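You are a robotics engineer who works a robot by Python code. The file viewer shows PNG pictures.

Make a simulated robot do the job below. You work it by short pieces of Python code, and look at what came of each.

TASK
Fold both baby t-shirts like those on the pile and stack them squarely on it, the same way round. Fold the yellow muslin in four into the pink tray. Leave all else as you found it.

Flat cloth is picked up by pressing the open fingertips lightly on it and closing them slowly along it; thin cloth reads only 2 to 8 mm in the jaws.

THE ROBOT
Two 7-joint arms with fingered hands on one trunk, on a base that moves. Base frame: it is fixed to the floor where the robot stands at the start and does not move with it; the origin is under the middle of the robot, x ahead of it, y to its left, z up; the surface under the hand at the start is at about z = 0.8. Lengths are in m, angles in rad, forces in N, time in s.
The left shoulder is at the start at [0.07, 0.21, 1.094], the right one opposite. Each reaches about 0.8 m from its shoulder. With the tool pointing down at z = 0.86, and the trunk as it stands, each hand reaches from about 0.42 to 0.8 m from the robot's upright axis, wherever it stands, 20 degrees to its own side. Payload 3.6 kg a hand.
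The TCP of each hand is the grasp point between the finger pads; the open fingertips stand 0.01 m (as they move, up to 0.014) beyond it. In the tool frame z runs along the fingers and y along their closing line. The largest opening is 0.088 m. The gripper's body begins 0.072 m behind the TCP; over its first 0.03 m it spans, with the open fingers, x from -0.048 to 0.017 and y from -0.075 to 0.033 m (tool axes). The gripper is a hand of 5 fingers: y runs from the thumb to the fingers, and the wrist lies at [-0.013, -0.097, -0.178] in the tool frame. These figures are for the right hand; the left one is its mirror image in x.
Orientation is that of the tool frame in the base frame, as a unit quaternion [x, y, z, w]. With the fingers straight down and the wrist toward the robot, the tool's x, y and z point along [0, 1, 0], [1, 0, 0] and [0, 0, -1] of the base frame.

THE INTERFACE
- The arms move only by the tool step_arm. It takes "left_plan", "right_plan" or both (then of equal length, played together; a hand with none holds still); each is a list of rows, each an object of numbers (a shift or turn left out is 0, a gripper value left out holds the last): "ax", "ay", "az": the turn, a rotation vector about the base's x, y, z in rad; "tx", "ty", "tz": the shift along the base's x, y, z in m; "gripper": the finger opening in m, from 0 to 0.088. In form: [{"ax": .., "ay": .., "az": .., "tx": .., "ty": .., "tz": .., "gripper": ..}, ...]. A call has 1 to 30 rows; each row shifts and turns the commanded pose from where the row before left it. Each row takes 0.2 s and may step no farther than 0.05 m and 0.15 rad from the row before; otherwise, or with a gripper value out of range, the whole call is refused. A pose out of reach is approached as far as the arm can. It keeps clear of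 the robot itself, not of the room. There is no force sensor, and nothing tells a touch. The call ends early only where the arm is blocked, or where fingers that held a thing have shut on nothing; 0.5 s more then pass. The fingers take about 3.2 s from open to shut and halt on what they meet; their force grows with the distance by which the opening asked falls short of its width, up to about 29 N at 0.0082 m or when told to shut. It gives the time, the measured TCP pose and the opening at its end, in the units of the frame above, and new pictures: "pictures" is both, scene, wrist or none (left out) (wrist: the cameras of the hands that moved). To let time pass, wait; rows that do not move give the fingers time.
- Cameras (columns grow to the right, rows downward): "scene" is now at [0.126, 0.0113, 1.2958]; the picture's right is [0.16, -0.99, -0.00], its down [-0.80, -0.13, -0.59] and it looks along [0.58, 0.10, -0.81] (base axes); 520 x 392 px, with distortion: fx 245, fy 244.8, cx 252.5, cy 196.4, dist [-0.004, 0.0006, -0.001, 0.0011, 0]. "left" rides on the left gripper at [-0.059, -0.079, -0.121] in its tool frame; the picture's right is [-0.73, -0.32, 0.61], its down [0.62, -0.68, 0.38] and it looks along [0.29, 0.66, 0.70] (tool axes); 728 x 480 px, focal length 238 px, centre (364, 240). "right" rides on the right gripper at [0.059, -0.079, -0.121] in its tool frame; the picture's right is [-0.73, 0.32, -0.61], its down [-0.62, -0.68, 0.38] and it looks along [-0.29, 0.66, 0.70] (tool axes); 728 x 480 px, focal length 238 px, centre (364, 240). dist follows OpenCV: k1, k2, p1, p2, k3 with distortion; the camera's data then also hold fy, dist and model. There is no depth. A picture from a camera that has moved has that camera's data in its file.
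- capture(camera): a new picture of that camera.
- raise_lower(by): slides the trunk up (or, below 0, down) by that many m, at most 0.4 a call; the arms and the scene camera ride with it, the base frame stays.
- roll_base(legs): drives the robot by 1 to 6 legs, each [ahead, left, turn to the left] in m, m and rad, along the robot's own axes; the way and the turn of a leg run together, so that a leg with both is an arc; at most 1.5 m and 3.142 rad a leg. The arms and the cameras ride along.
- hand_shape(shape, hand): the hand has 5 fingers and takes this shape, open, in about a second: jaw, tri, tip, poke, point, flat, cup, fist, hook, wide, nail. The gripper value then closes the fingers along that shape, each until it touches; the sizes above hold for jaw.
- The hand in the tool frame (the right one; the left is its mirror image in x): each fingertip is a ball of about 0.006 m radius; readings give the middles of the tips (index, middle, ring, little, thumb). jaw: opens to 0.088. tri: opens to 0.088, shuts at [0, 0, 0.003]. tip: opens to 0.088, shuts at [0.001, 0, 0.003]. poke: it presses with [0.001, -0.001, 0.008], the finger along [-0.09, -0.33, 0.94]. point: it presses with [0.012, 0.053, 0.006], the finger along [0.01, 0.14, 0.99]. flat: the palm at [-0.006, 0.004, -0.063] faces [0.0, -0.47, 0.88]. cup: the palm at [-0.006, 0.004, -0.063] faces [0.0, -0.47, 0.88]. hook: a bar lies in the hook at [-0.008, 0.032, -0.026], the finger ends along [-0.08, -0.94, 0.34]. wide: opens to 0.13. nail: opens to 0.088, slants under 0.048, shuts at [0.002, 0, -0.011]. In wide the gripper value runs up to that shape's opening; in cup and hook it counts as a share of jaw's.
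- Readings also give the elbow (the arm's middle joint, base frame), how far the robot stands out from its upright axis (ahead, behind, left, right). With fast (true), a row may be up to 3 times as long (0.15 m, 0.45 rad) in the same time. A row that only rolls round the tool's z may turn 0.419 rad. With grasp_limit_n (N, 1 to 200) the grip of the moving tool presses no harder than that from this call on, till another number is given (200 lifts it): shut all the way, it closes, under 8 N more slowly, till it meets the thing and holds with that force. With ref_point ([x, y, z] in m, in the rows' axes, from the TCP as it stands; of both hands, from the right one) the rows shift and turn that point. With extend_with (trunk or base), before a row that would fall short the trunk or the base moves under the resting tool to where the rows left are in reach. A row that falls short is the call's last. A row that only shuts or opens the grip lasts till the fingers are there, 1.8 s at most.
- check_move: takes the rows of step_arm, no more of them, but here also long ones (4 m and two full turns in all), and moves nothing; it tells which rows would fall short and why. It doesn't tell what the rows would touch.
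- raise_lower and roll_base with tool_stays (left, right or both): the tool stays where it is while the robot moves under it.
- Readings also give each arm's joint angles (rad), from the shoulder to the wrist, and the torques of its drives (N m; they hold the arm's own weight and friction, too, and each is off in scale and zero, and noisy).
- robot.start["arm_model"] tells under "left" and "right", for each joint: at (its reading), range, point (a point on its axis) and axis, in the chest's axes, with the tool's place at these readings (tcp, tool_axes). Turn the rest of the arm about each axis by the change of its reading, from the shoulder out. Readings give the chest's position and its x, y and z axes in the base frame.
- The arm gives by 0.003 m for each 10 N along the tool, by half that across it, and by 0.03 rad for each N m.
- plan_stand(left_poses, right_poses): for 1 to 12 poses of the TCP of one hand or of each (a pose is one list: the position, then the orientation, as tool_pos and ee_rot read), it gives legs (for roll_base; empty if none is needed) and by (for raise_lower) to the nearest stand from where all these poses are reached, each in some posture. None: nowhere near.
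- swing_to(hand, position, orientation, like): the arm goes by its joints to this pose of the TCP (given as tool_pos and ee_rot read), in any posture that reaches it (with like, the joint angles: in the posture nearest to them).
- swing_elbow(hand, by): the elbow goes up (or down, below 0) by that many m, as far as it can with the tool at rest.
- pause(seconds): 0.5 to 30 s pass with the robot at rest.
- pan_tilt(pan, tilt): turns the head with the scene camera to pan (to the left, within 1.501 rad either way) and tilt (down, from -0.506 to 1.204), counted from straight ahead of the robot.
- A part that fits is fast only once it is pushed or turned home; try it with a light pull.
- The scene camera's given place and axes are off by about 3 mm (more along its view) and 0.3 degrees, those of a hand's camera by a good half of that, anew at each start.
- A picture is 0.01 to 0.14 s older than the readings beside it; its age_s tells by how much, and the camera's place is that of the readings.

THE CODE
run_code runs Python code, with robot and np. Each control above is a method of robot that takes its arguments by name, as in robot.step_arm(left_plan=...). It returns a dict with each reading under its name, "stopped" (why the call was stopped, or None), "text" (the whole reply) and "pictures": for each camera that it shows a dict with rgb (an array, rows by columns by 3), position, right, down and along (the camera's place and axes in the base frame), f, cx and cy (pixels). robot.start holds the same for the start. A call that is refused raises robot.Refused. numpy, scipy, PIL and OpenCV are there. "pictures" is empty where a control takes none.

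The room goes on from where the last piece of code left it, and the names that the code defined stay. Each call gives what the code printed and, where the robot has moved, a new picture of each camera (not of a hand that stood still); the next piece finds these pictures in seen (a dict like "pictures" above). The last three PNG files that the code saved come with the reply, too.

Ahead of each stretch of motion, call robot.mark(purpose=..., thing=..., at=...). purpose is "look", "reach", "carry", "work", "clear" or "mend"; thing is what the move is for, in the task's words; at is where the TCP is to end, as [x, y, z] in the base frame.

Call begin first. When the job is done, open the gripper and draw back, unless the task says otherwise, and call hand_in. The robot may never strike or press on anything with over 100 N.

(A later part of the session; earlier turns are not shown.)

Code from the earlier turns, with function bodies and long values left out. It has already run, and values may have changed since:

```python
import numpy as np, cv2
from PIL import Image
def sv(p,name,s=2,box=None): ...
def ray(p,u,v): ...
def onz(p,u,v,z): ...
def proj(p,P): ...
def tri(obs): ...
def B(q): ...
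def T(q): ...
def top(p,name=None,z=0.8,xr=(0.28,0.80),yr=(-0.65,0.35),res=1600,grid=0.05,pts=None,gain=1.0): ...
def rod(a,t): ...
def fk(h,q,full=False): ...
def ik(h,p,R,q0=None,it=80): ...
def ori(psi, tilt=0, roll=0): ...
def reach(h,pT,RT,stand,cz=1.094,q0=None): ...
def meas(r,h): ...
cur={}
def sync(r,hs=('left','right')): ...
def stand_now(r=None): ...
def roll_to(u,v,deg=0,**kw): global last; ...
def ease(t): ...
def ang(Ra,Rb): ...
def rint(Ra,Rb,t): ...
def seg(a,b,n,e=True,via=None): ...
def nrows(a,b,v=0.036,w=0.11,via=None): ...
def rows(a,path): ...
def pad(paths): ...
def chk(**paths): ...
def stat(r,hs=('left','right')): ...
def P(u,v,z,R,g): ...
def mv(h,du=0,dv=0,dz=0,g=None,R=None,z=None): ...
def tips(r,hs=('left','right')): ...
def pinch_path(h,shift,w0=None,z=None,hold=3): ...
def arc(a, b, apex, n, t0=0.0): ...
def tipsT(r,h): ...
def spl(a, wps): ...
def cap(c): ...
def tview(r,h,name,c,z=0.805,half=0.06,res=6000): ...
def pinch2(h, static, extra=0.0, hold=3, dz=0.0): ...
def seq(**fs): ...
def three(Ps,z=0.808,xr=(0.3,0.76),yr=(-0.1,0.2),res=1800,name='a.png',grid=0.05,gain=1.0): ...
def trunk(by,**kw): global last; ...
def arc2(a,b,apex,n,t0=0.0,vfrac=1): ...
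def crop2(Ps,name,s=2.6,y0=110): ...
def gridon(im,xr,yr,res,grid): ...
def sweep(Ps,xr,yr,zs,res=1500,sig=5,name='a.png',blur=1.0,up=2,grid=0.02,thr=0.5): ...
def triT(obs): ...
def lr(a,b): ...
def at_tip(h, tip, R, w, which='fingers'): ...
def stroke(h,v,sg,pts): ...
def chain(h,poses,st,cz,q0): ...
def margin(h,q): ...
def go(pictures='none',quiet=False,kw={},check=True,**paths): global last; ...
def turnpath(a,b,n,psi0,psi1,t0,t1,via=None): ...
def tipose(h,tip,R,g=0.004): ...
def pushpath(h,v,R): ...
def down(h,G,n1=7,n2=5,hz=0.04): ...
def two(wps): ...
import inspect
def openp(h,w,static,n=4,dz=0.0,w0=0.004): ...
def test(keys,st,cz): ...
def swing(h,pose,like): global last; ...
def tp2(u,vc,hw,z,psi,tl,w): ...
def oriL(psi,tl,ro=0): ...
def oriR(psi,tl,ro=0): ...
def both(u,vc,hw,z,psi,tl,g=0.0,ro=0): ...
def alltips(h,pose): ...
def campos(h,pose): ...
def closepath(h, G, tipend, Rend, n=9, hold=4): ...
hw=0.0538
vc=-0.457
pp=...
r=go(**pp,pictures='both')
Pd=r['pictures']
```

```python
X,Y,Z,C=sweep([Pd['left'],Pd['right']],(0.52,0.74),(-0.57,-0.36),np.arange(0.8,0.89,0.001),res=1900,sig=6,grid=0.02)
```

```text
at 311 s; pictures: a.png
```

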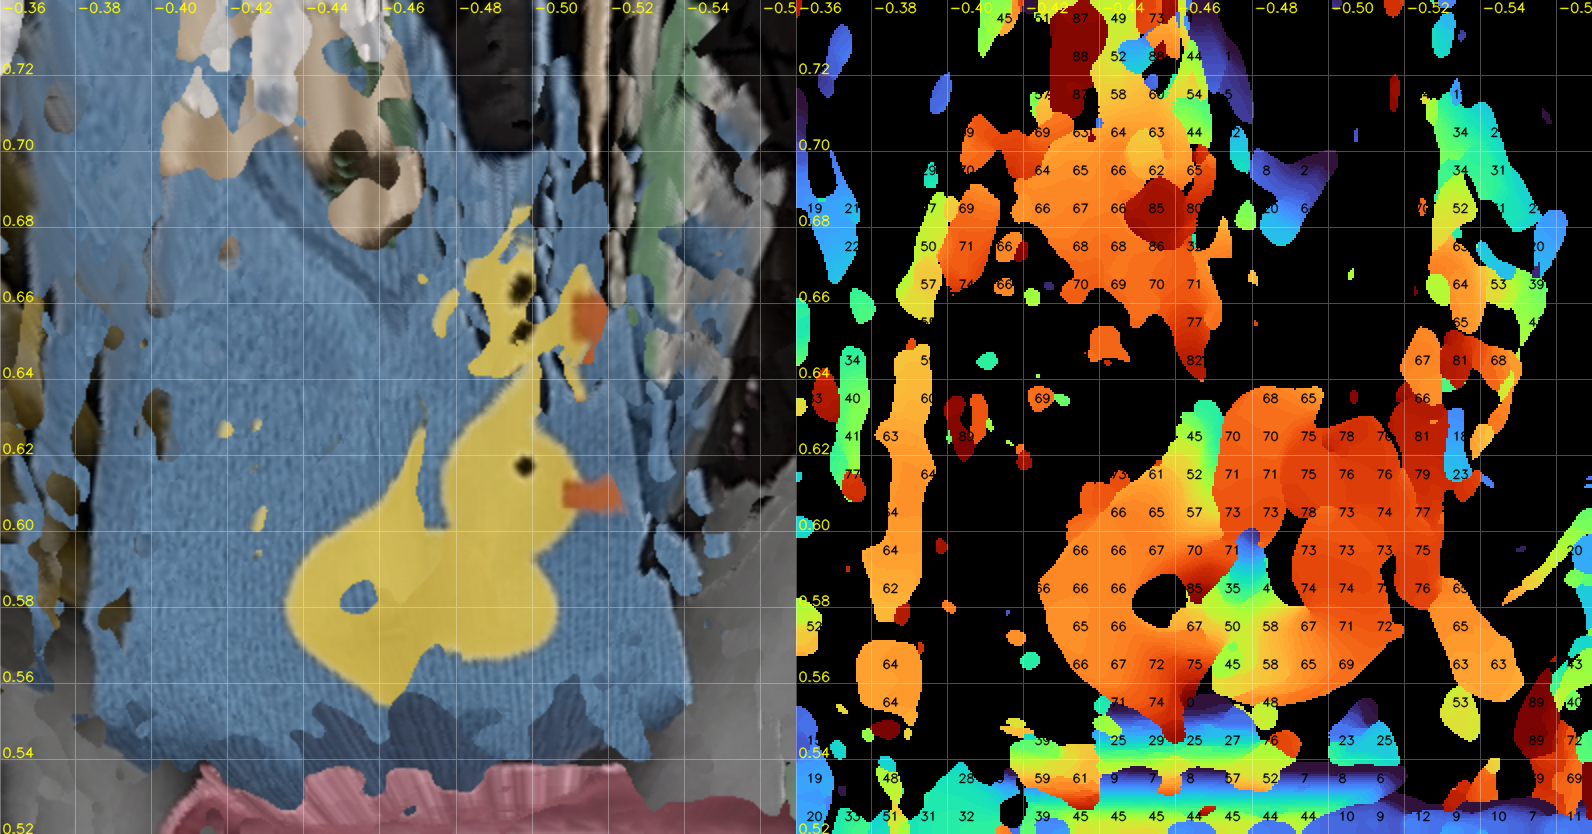

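```python
vc=-0.462
robot.mark(purpose='work',thing='blue t-shirt',at=B([0.548,-0.42,0.848]).tolist())
def tpc(u,vc,hw,z,psi,tl,g=0.013):
    a,b=tp2(u,vc,hw,z,psi,tl,g); return a,b
pp=two([(tpc(0.517,vc,0.044,0.885,26,14),6),(tpc(0.519,vc,0.040,0.8545,25,14),4),(tpc(0.540,vc,0.040,0.8515,25,16),4),(tpc(0.556,vc,0.040,0.850,25,16),4)])
print(alltips('left',pp['left'][9]),alltips('left',pp['left'][-1]))
r=go(**pp,pictures='both')
Pd=r['pictures']
three([Pd['left'],Pd['right'],Pd['scene']],z=0.862,xr=(0.50,0.80),yr=(-0.6,-0.34),res=2400,grid=0.02)
crop2([(r['pictures'],'left'),(r['pictures'],'right')],'b.png',y0=110)
```

```text
[[ 0.5151 -0.4279  0.8545]
 [ 0.522  -0.4157  0.8545]
 [ 0.5272 -0.4027  0.8574]
 [ 0.5301 -0.3897  0.8691]
 [ 0.4955 -0.4133  0.8493]] [[ 0.5521 -0.4279  0.8499]
 [ 0.559  -0.4157  0.85  ]
 [ 0.5641 -0.4026  0.8529]
 [ 0.5666 -0.3894  0.8644]
 [ 0.5327 -0.4133  0.8439]]
left p [ 0.5426 -0.4177  0.8496] err mm [-0.9  0.6  0.2] ang 0.002 w 0.0117 tq [12.39, -0.19, 5.66, 2.27, -0.45, 0.02, 0.05]
right p [ 0.5432 -0.505   0.8494] err mm [-0.3  0.7 -0. ] ang 0.003 w 0.0128 tq [10.8, 1.91, 6.54, 3.11, -0.29, 0.27, 0.05]
at 316 s; pictures: scene, right, left, a.png, b.png
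```

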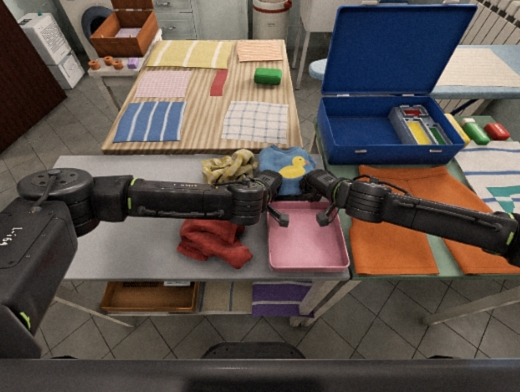

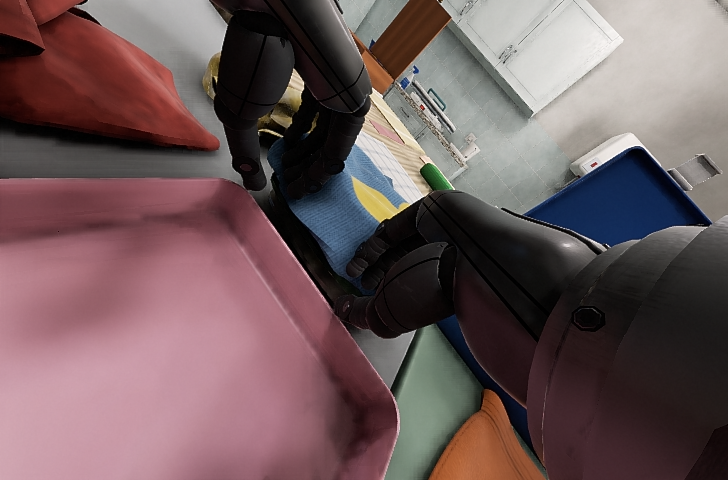

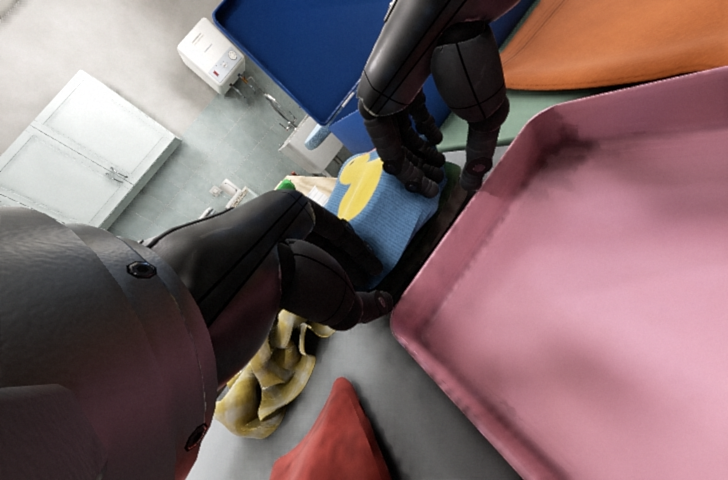

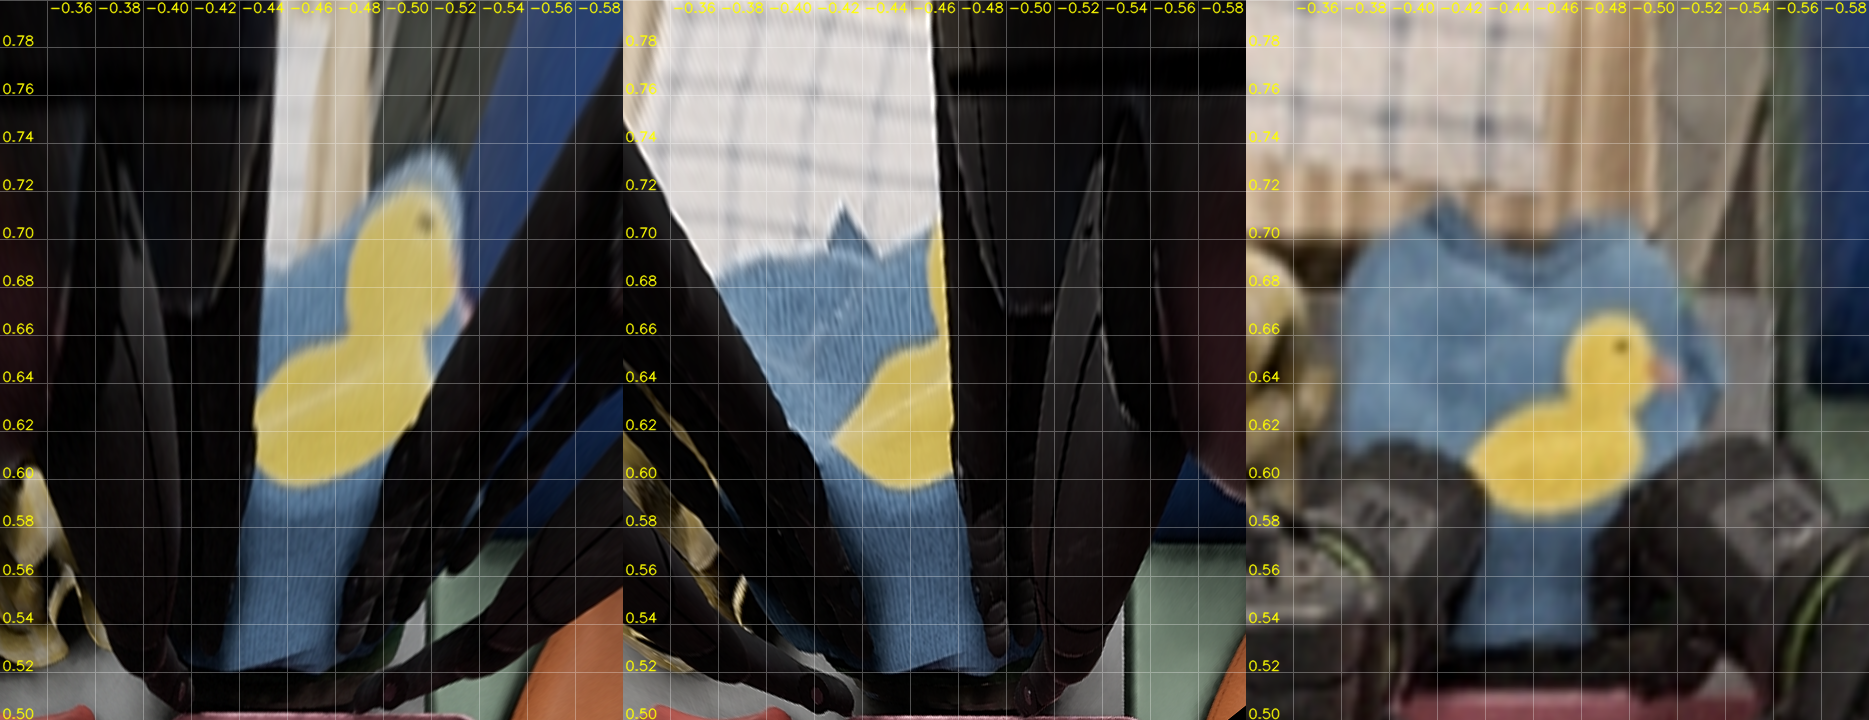

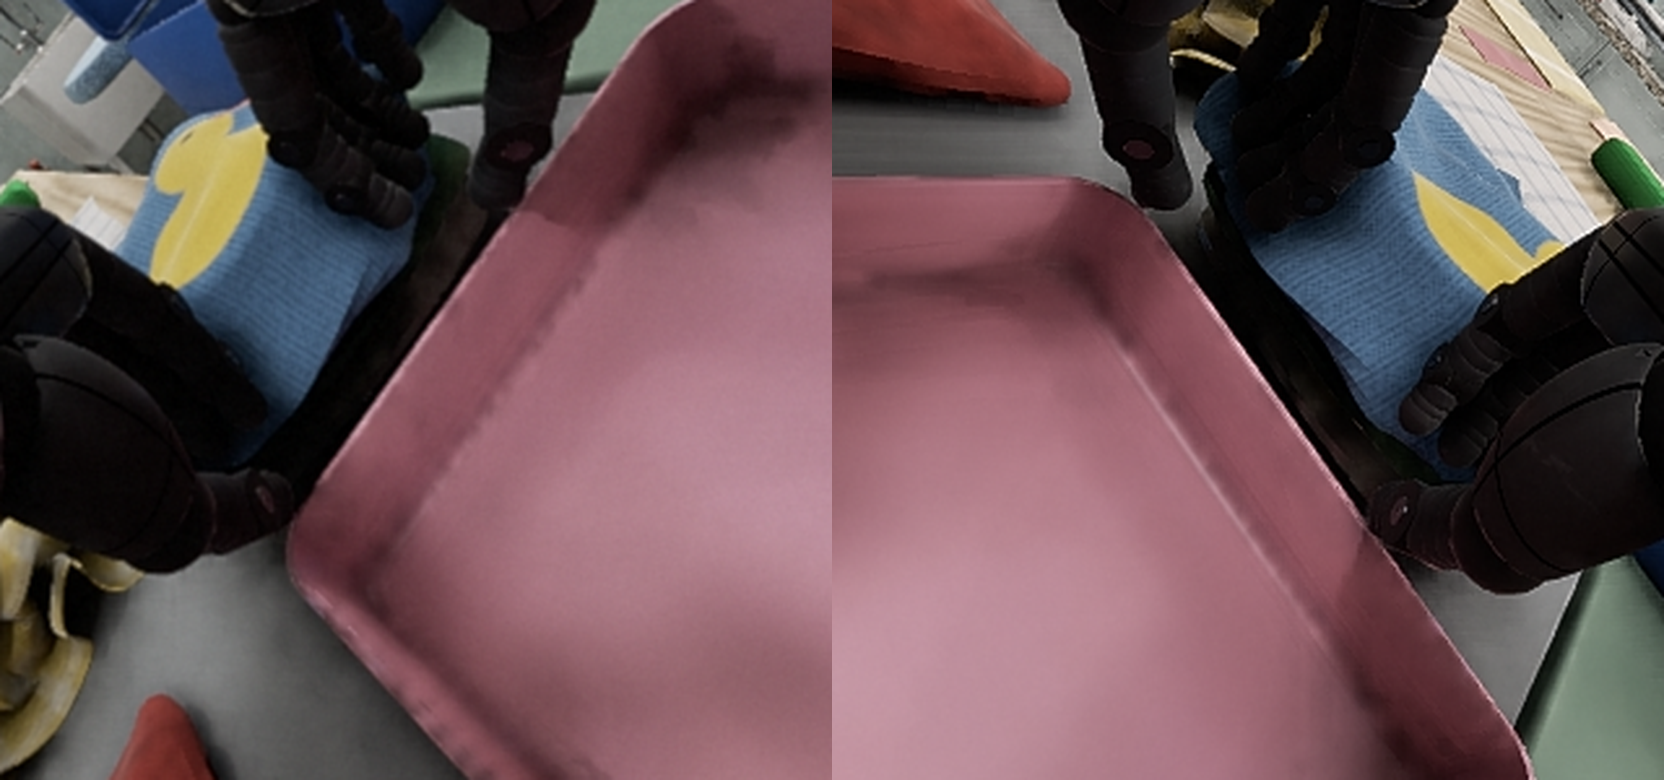

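```python
robot.mark(purpose='clear',thing='blue t-shirt',at=B([0.52,-0.26,0.97]).tolist())
a,b=tpc(0.546,vc,0.042,0.885,26,12)
pl=spl(cur['left'],[(a,4),(P(0.53,-0.36,0.95,oriL(30,2),0.04),4),(P(0.52,-0.235,0.97,oriL(32,-12),0.04),6)])
pr=spl(cur['right'],[(b,4),(P(0.53,-0.49,0.95,oriR(30,2),0.04),4),(P(0.52,-0.40,0.97,oriR(32,-12),0.04),6)])
r=go(left=pl,right=pr,pictures='both')
Pe=r['pictures']
three([Pe['left'],Pe['right']],z=0.83,xr=(0.33,0.60),yr=(-0.41,-0.14),res=3400,grid=0.02,gain=1.3)
three([Pe['left'],Pe['right'],Pe['scene']],z=0.862,xr=(0.50,0.80),yr=(-0.6,-0.34),res=2400,grid=0.02,name='b.png')
```

```text
left p [ 0.5194 -0.2338  0.9705] err mm [-0.6  1.2  0.5] ang 0.002 w 0.0376 tq [11.76, -0.1, 6.01, 0.57, -0.2, 0.15, 0.03]
right p [ 0.52   -0.3992  0.9705] err mm [0.  0.8 0.5] ang 0.005 w 0.0389 tq [14.08, -0.5, 7.23, 0.84, -0.16, 0.26, -0.01]
at 320 s; pictures: scene, right, left, a.png, b.png
```

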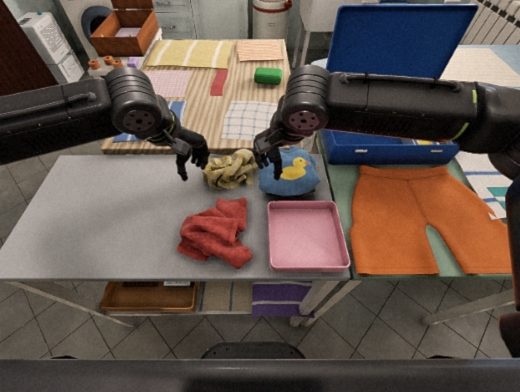

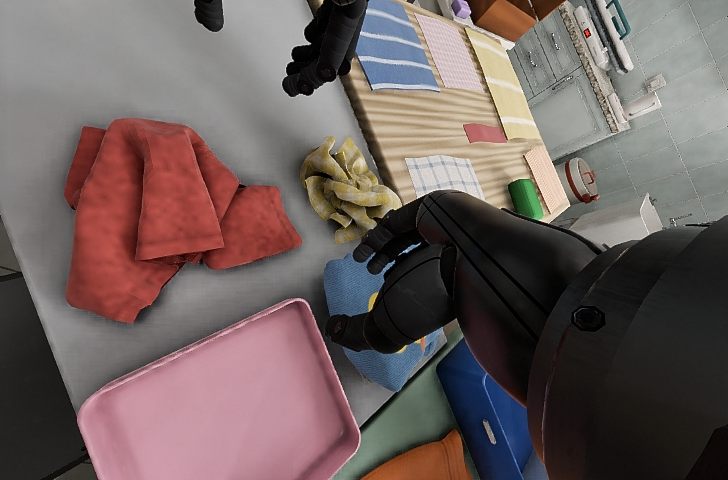

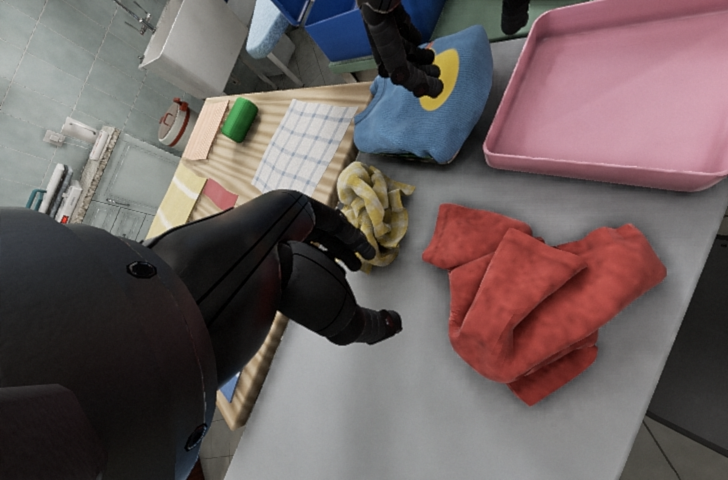

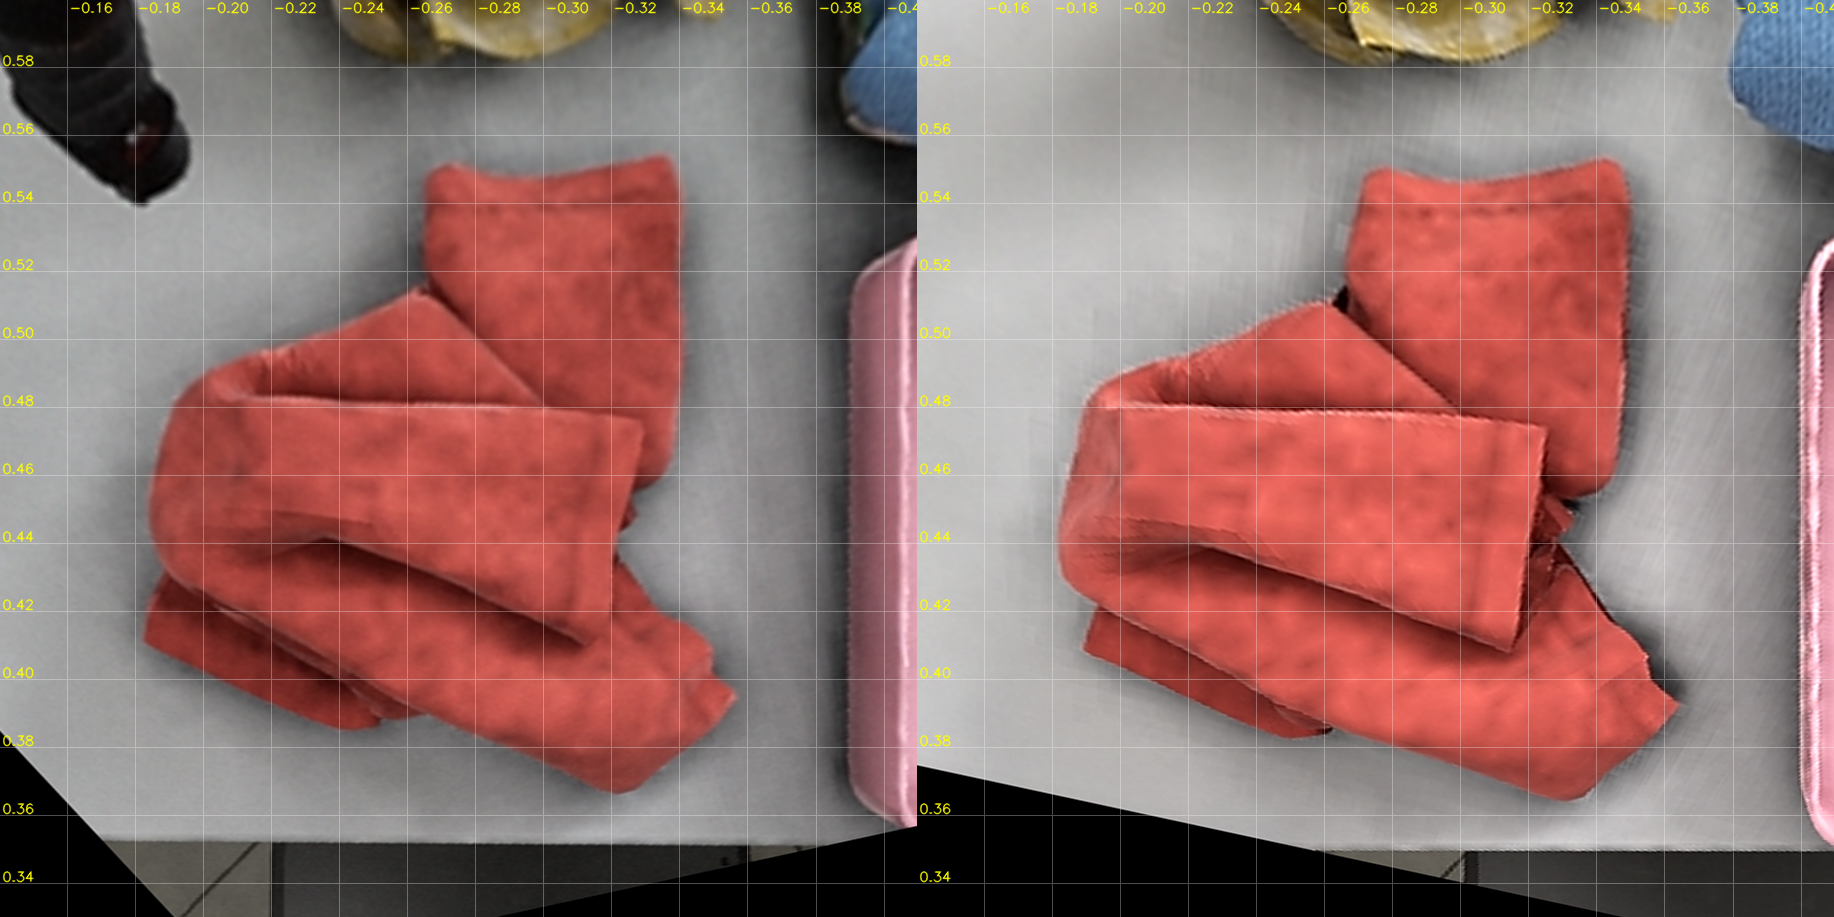

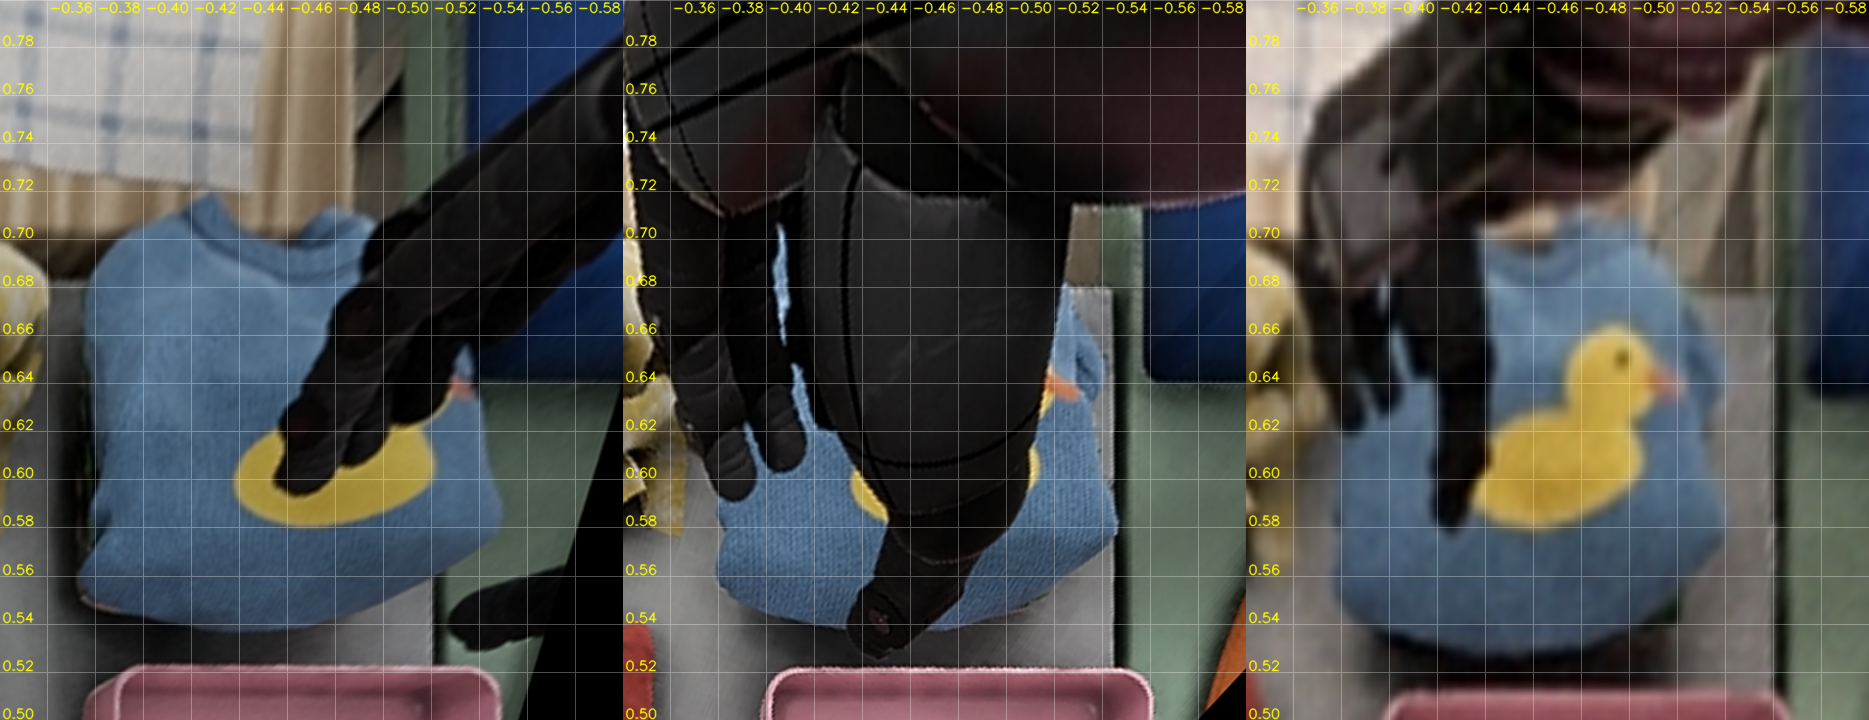

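```python
def zoom(p,box,s,name=None,gain=1.3,gamma=1.0):
    im=Image.fromarray(p['rgb']).crop(box); im=np.array(im.resize((int(im.width*s),int(im.height*s)),Image.BICUBIC)).astype(float)
    im=np.clip(255*(im*gain/255)**gamma,0,255).astype(np.uint8)
    if name: Image.fromarray(im).save(name)
    return im
zoom(Pe['right'],(50,100,320,340),5,'a.png',1.3,0.8)
zoom(Pe['left'],(410,190,680,420),5,'b.png',1.3,0.8)
X,Y,Z,C=sweep([Pe['left'],Pe['right']],(0.35,0.58),(-0.38,-0.16),np.arange(0.8,0.88,0.001),res=1800,sig=6,grid=0.02,name='c.png')
```

```text
at 320 s; pictures: a.png, b.png, c.png
```

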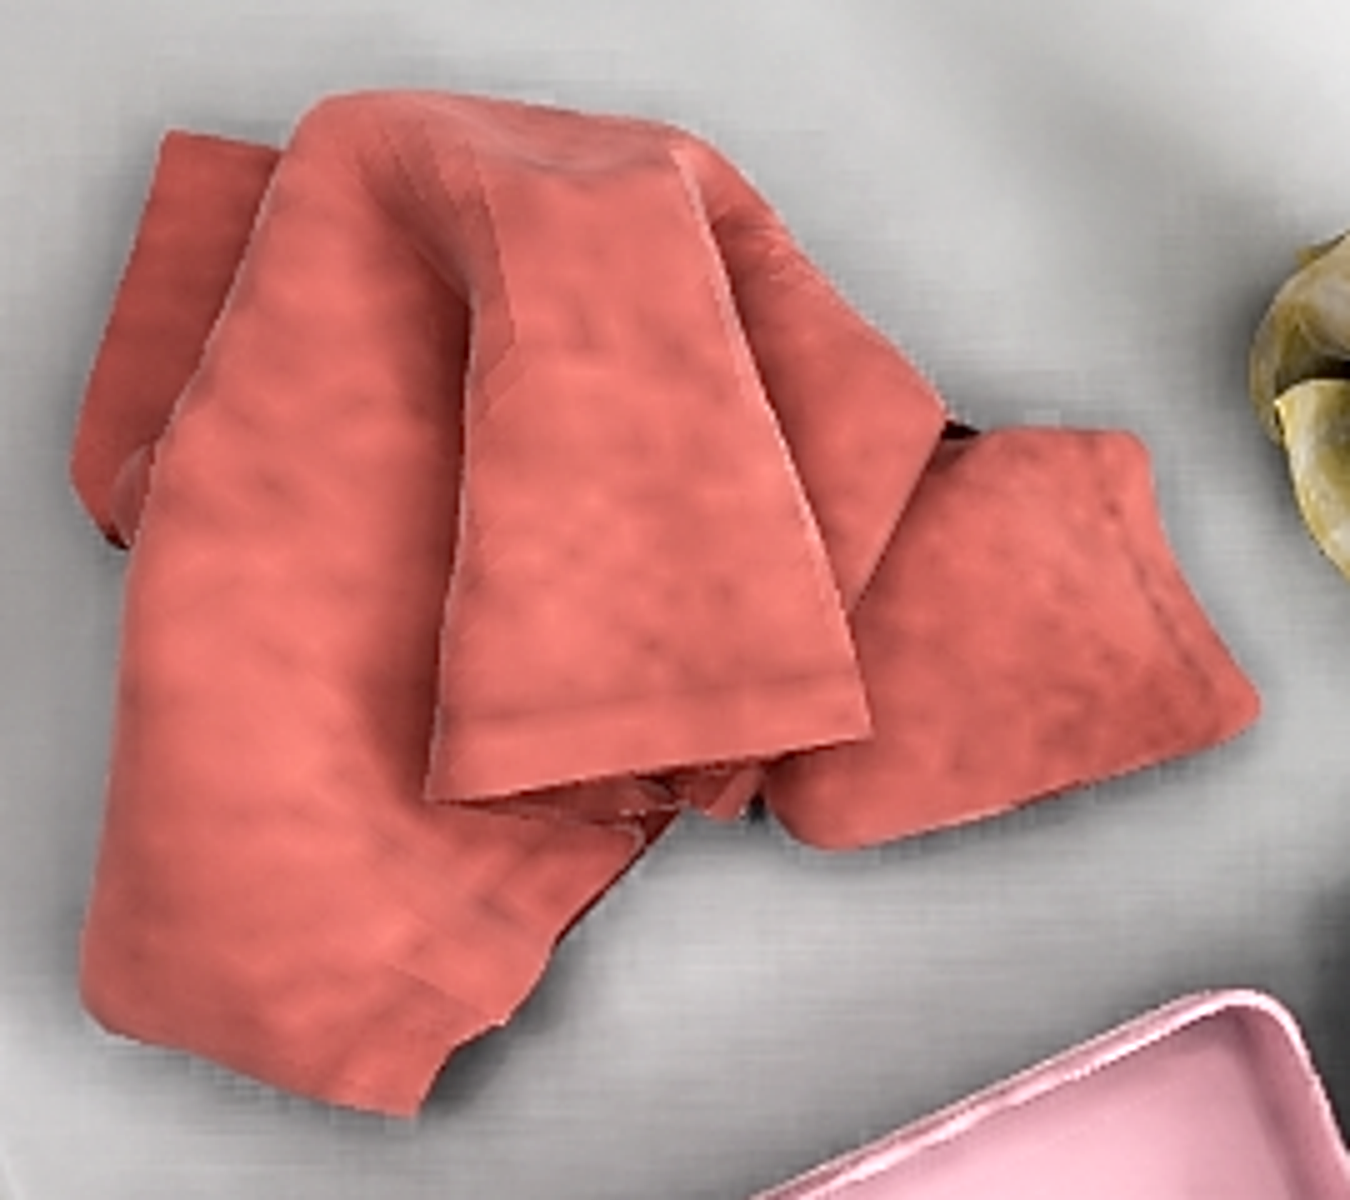

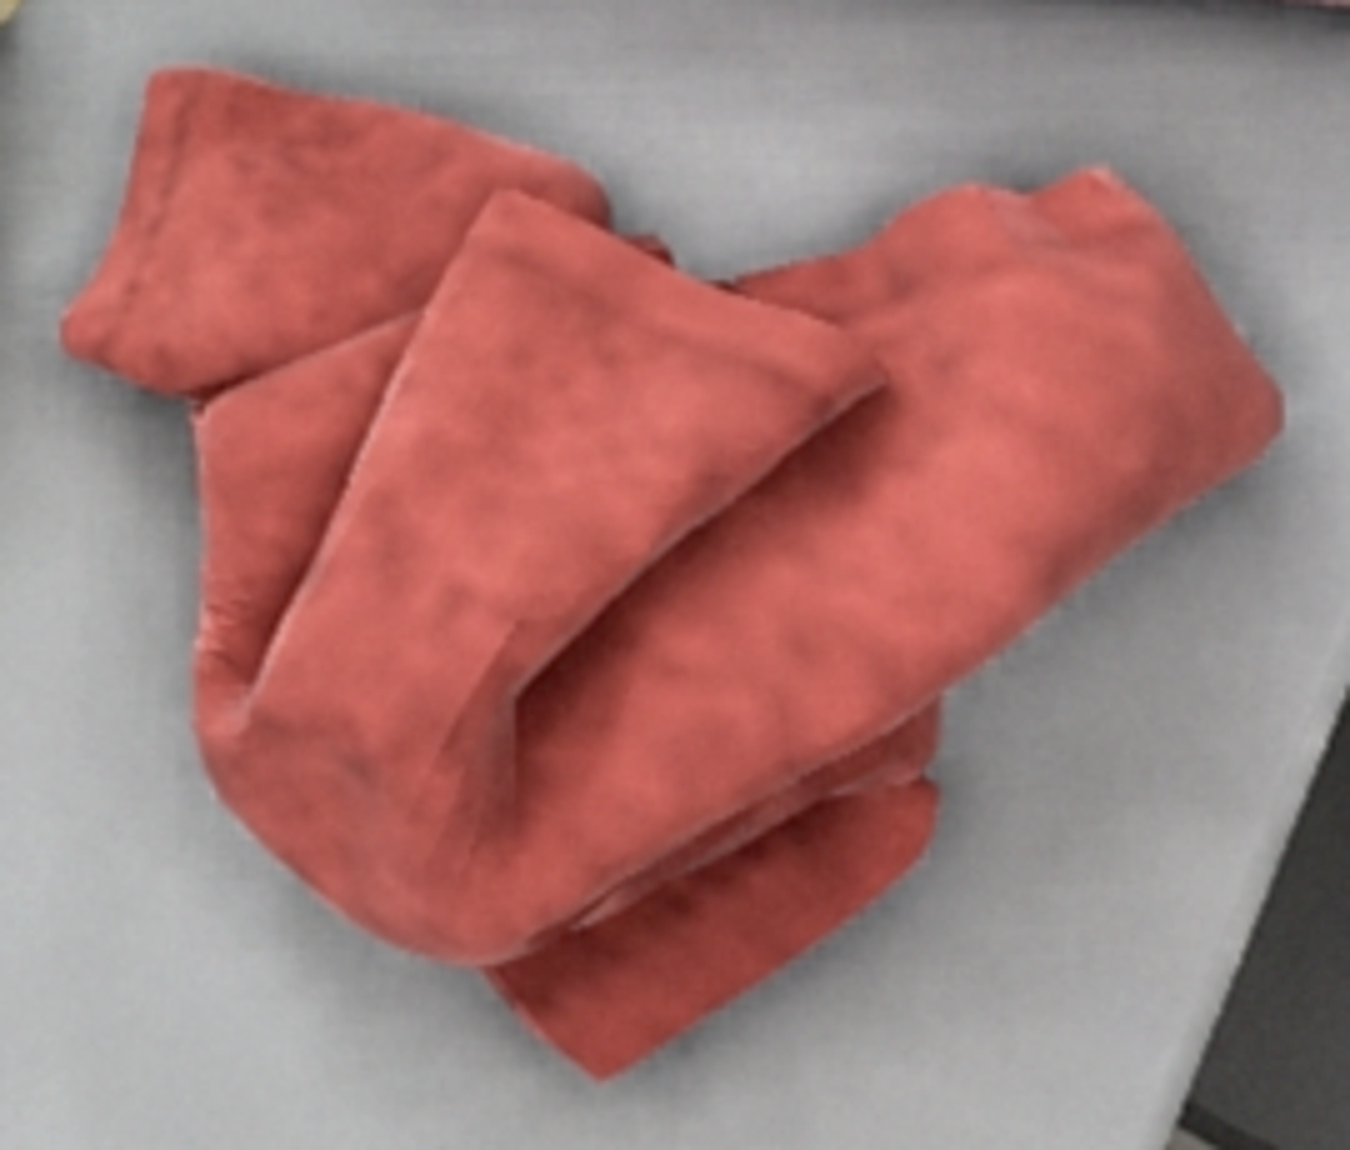

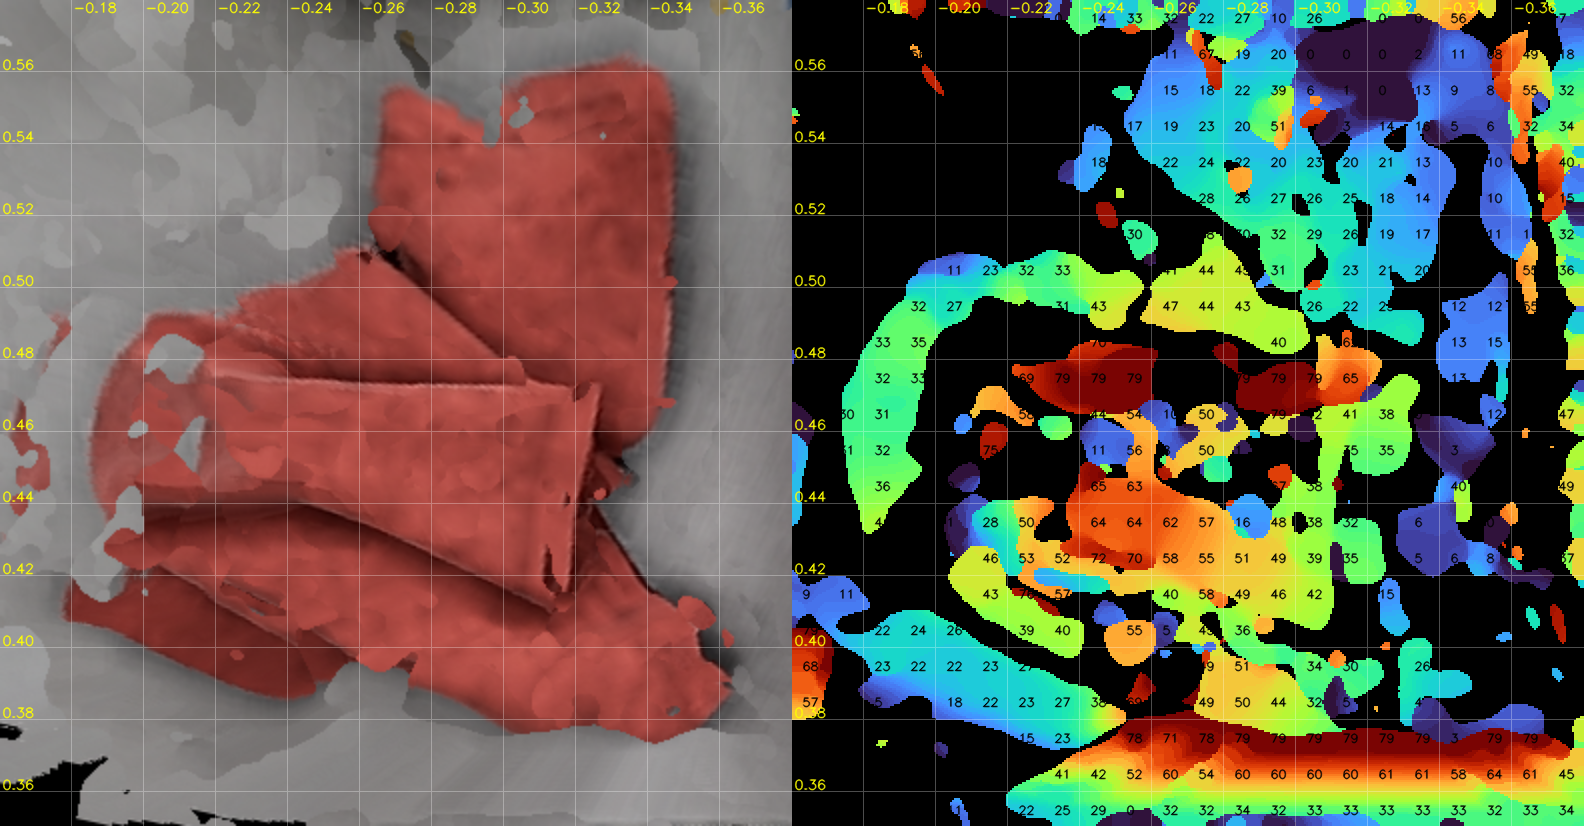

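```python
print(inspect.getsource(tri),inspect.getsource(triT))
def zz(box,s,x,y): return (box[0]+x/s-0.5,box[1]+y/s-0.5)
bR=(50,100);bL=(410,190)
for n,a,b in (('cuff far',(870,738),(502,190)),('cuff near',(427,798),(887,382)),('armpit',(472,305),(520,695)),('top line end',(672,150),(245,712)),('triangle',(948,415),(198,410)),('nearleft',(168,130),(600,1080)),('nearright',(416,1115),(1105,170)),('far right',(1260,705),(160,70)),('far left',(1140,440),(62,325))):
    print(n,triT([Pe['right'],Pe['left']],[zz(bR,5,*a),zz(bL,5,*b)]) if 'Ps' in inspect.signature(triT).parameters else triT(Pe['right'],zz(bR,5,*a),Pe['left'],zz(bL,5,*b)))
```

```text
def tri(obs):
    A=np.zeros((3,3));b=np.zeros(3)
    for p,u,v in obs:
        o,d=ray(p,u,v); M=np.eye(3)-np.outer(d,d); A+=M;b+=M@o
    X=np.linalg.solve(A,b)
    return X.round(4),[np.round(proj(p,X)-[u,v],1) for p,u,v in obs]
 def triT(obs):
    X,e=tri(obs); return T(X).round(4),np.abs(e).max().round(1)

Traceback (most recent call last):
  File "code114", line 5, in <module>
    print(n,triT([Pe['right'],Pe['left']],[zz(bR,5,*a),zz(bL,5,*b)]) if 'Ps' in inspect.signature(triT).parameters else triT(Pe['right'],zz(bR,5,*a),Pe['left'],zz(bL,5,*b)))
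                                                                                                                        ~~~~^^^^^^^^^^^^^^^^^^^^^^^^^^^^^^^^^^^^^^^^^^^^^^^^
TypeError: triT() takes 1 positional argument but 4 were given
at 320 s; pictures: none, as the robot has not moved
```

```python
for n,a,b in (('cuff far',(870,738),(502,190)),('cuff near',(427,798),(887,382)),('armpit',(472,305),(520,695)),('top line end',(672,150),(245,712)),('triangle',(948,415),(198,410)),('nearleft',(168,130),(600,1080)),('nearright',(416,1115),(1105,170)),('far right',(1260,705),(160,70)),('far left',(1140,440),(62,325))):
    print(n,triT([(Pe['right'],*zz(bR,5,*a)),(Pe['left'],*zz(bL,5,*b))]))
```

```text
cuff far (array([ 0.4736, -0.3267,  0.8374]), np.float64(0.8))
cuff near (array([ 0.4086, -0.3131,  0.8259]), np.float64(1.2))
armpit (array([ 0.4408, -0.2383,  0.8528]), np.float64(1.4))
top line end (array([ 0.4777, -0.2147,  0.8591]), np.float64(1.7))
triangle (array([ 0.5109, -0.264 ,  0.8378]), np.float64(1.5))
nearleft (array([ 0.4081, -0.1785,  0.8148]), np.float64(2.3))
nearright (array([ 0.3903, -0.3632,  0.8109]), np.float64(1.3))
far right (array([ 0.5588, -0.3422,  0.814 ]), np.float64(0.0))
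far left (array([ 0.553 , -0.2717,  0.8231]), np.float64(0.5))
at 320 s; pictures: none, as the robot has not moved
```

```python
G=at_tip('right',[0.4855,-0.310,0.8335],oriR(8,-7),0.03)
print(alltips('right',G))
pr=spl(cur['right'],[((G[0]+[0.004,-0.005,0.05],G[1],G[2]),6),(G,5)])
pl=seg(cur['left'],P(0.47,-0.07,0.98,oriL(55,-5),0.04),11)
robot.mark(purpose='reach',thing='red t-shirt',at=B(G[0]).tolist())
r=go(left=pl,right=pr,pictures='wrist')
print(tipsT(r,'right'))
crop2([(r['pictures'],'left'),(r['pictures'],'right')],'b.png',y0=110)
```

```text
[[ 0.4836 -0.3032  0.8338]
 [ 0.4865 -0.3169  0.8335]
 [ 0.4888 -0.3307  0.8365]
 [ 0.492  -0.3434  0.8484]
 [ 0.4436 -0.3139  0.8397]]
left p [ 0.4695 -0.0681  0.9803] err mm [-0.5  1.9  0.3] ang 0.006 w 0.0376 tq [7.92, 1.2, 6.0, 0.39, 0.17, 0.25, 0.05]
right p [ 0.4642 -0.3095  0.8392] err mm [-0.8  1.4  0.2] ang 0.005 w 0.0308 tq [13.61, -1.0, 6.35, 1.22, -0.31, -0.08, 0.05]
[[ 0.4837 -0.3017  0.8336]
 [ 0.4864 -0.3158  0.8342]
 [ 0.4874 -0.3296  0.8361]
 [ 0.4931 -0.3416  0.8459]
 [ 0.4431 -0.3134  0.8399]]
at 323 s; pictures: scene, right, left, b.png
```

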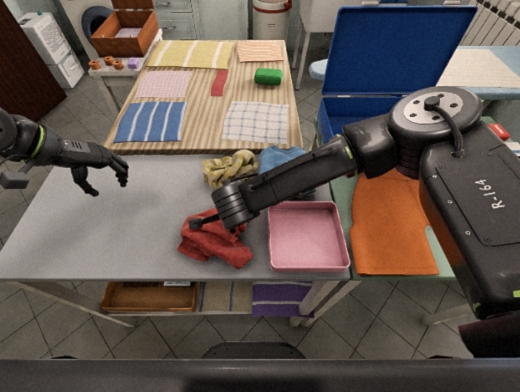

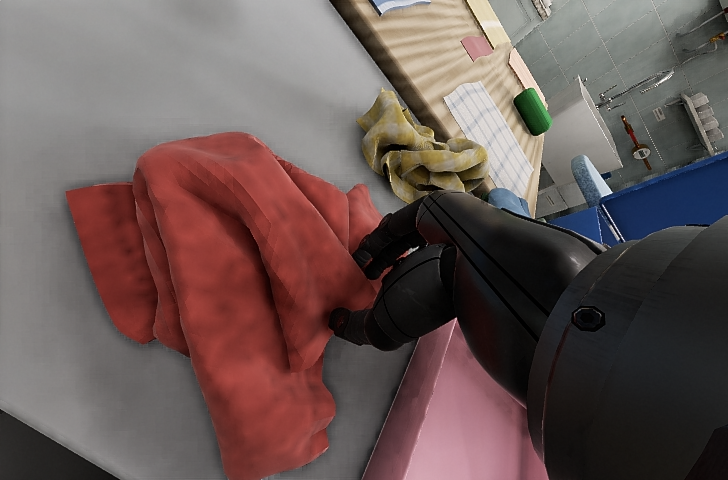

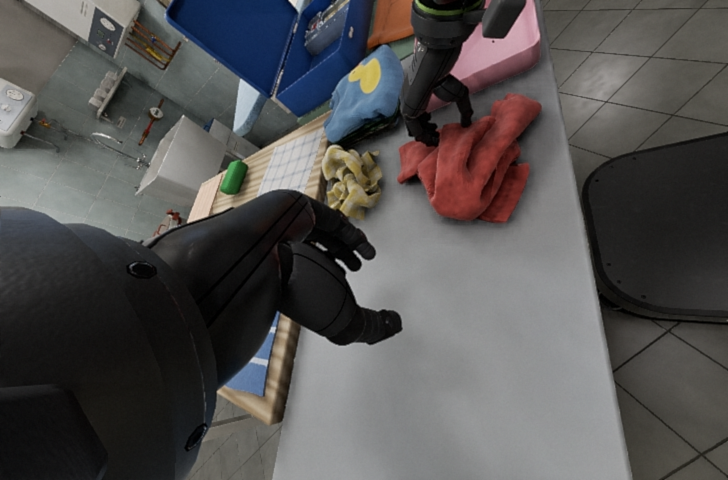

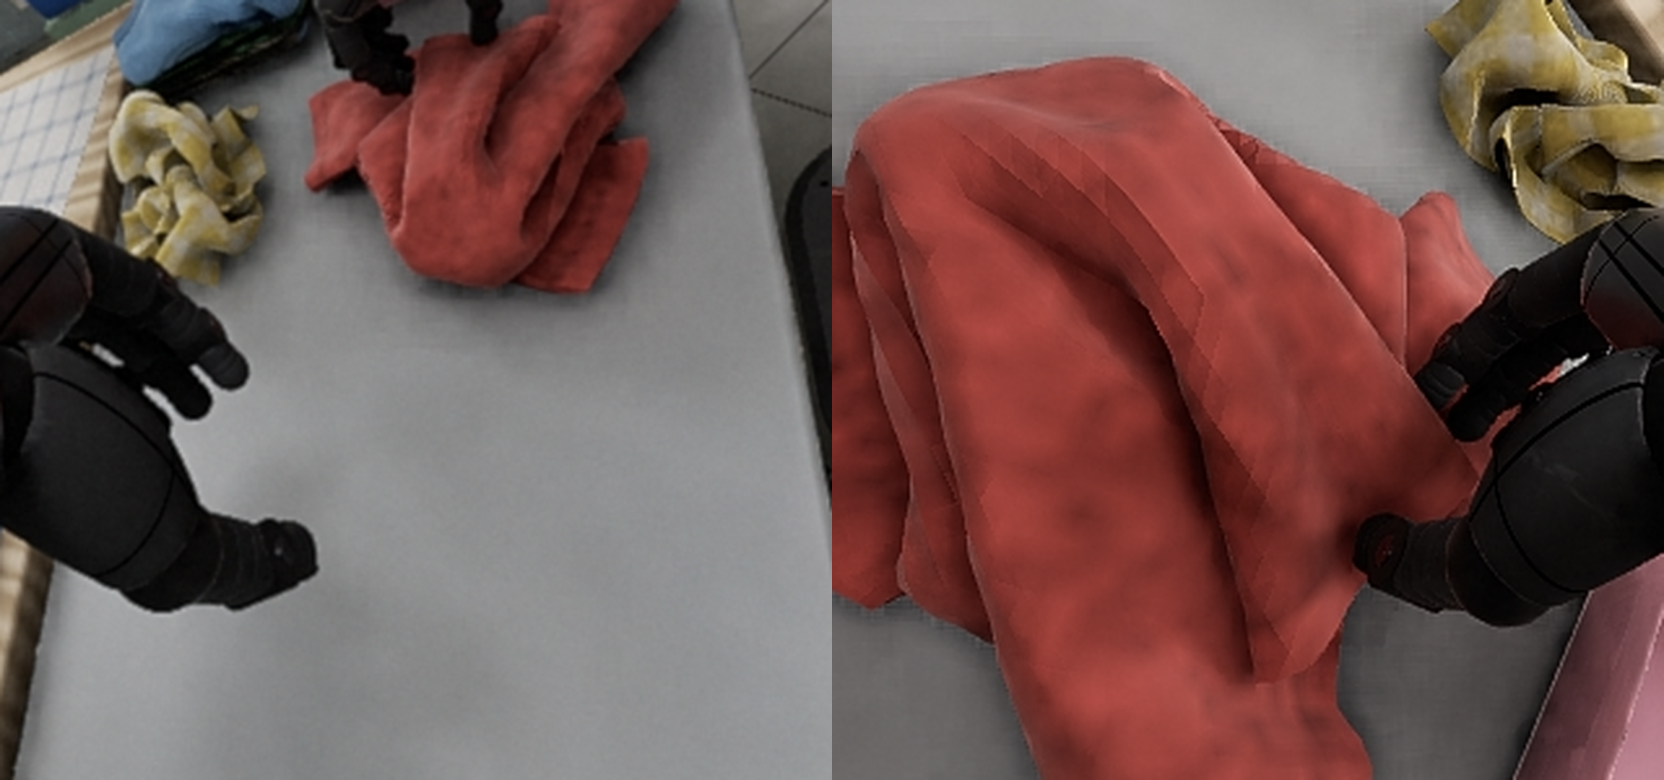

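```python
cr=closepath('right',G,[0.464,-0.312,0.8335],oriR(8,-14),n=6,hold=4)
r=go(right=cr,kw=dict(grasp_limit_n=10))
robot.mark(purpose='work',thing='red t-shirt',at=B([0.50,-0.16,1.25]).tolist())
pr=spl(cur['right'],[(P(0.458,-0.28,0.90,oriR(12,-5),0),4),(P(0.465,-0.235,0.98,oriR(18,5),0),4)])
r=go(right=pr,pictures='both')
Pf={c:cap(c) for c in ('scene','left','right')}
zoom(Pf['left'],(330,0,650,260),4,'a.png')
```

```text
right p [ 0.4538 -0.3097  0.8392] err mm [-0.1  1.7  0.1] ang 0.004 w 0.0066 tq [13.43, -0.9, 6.35, 0.88, -0.24, -0.02, 0.02]
right p [ 0.4646 -0.2334  0.9799] err mm [-0.4  1.6 -0.1] ang 0.004 w 0.0064 tq [12.36, 0.41, 6.3, -0.88, -0.54, -0.06, 0.1]
at 329 s; pictures: scene, right, a.png
```

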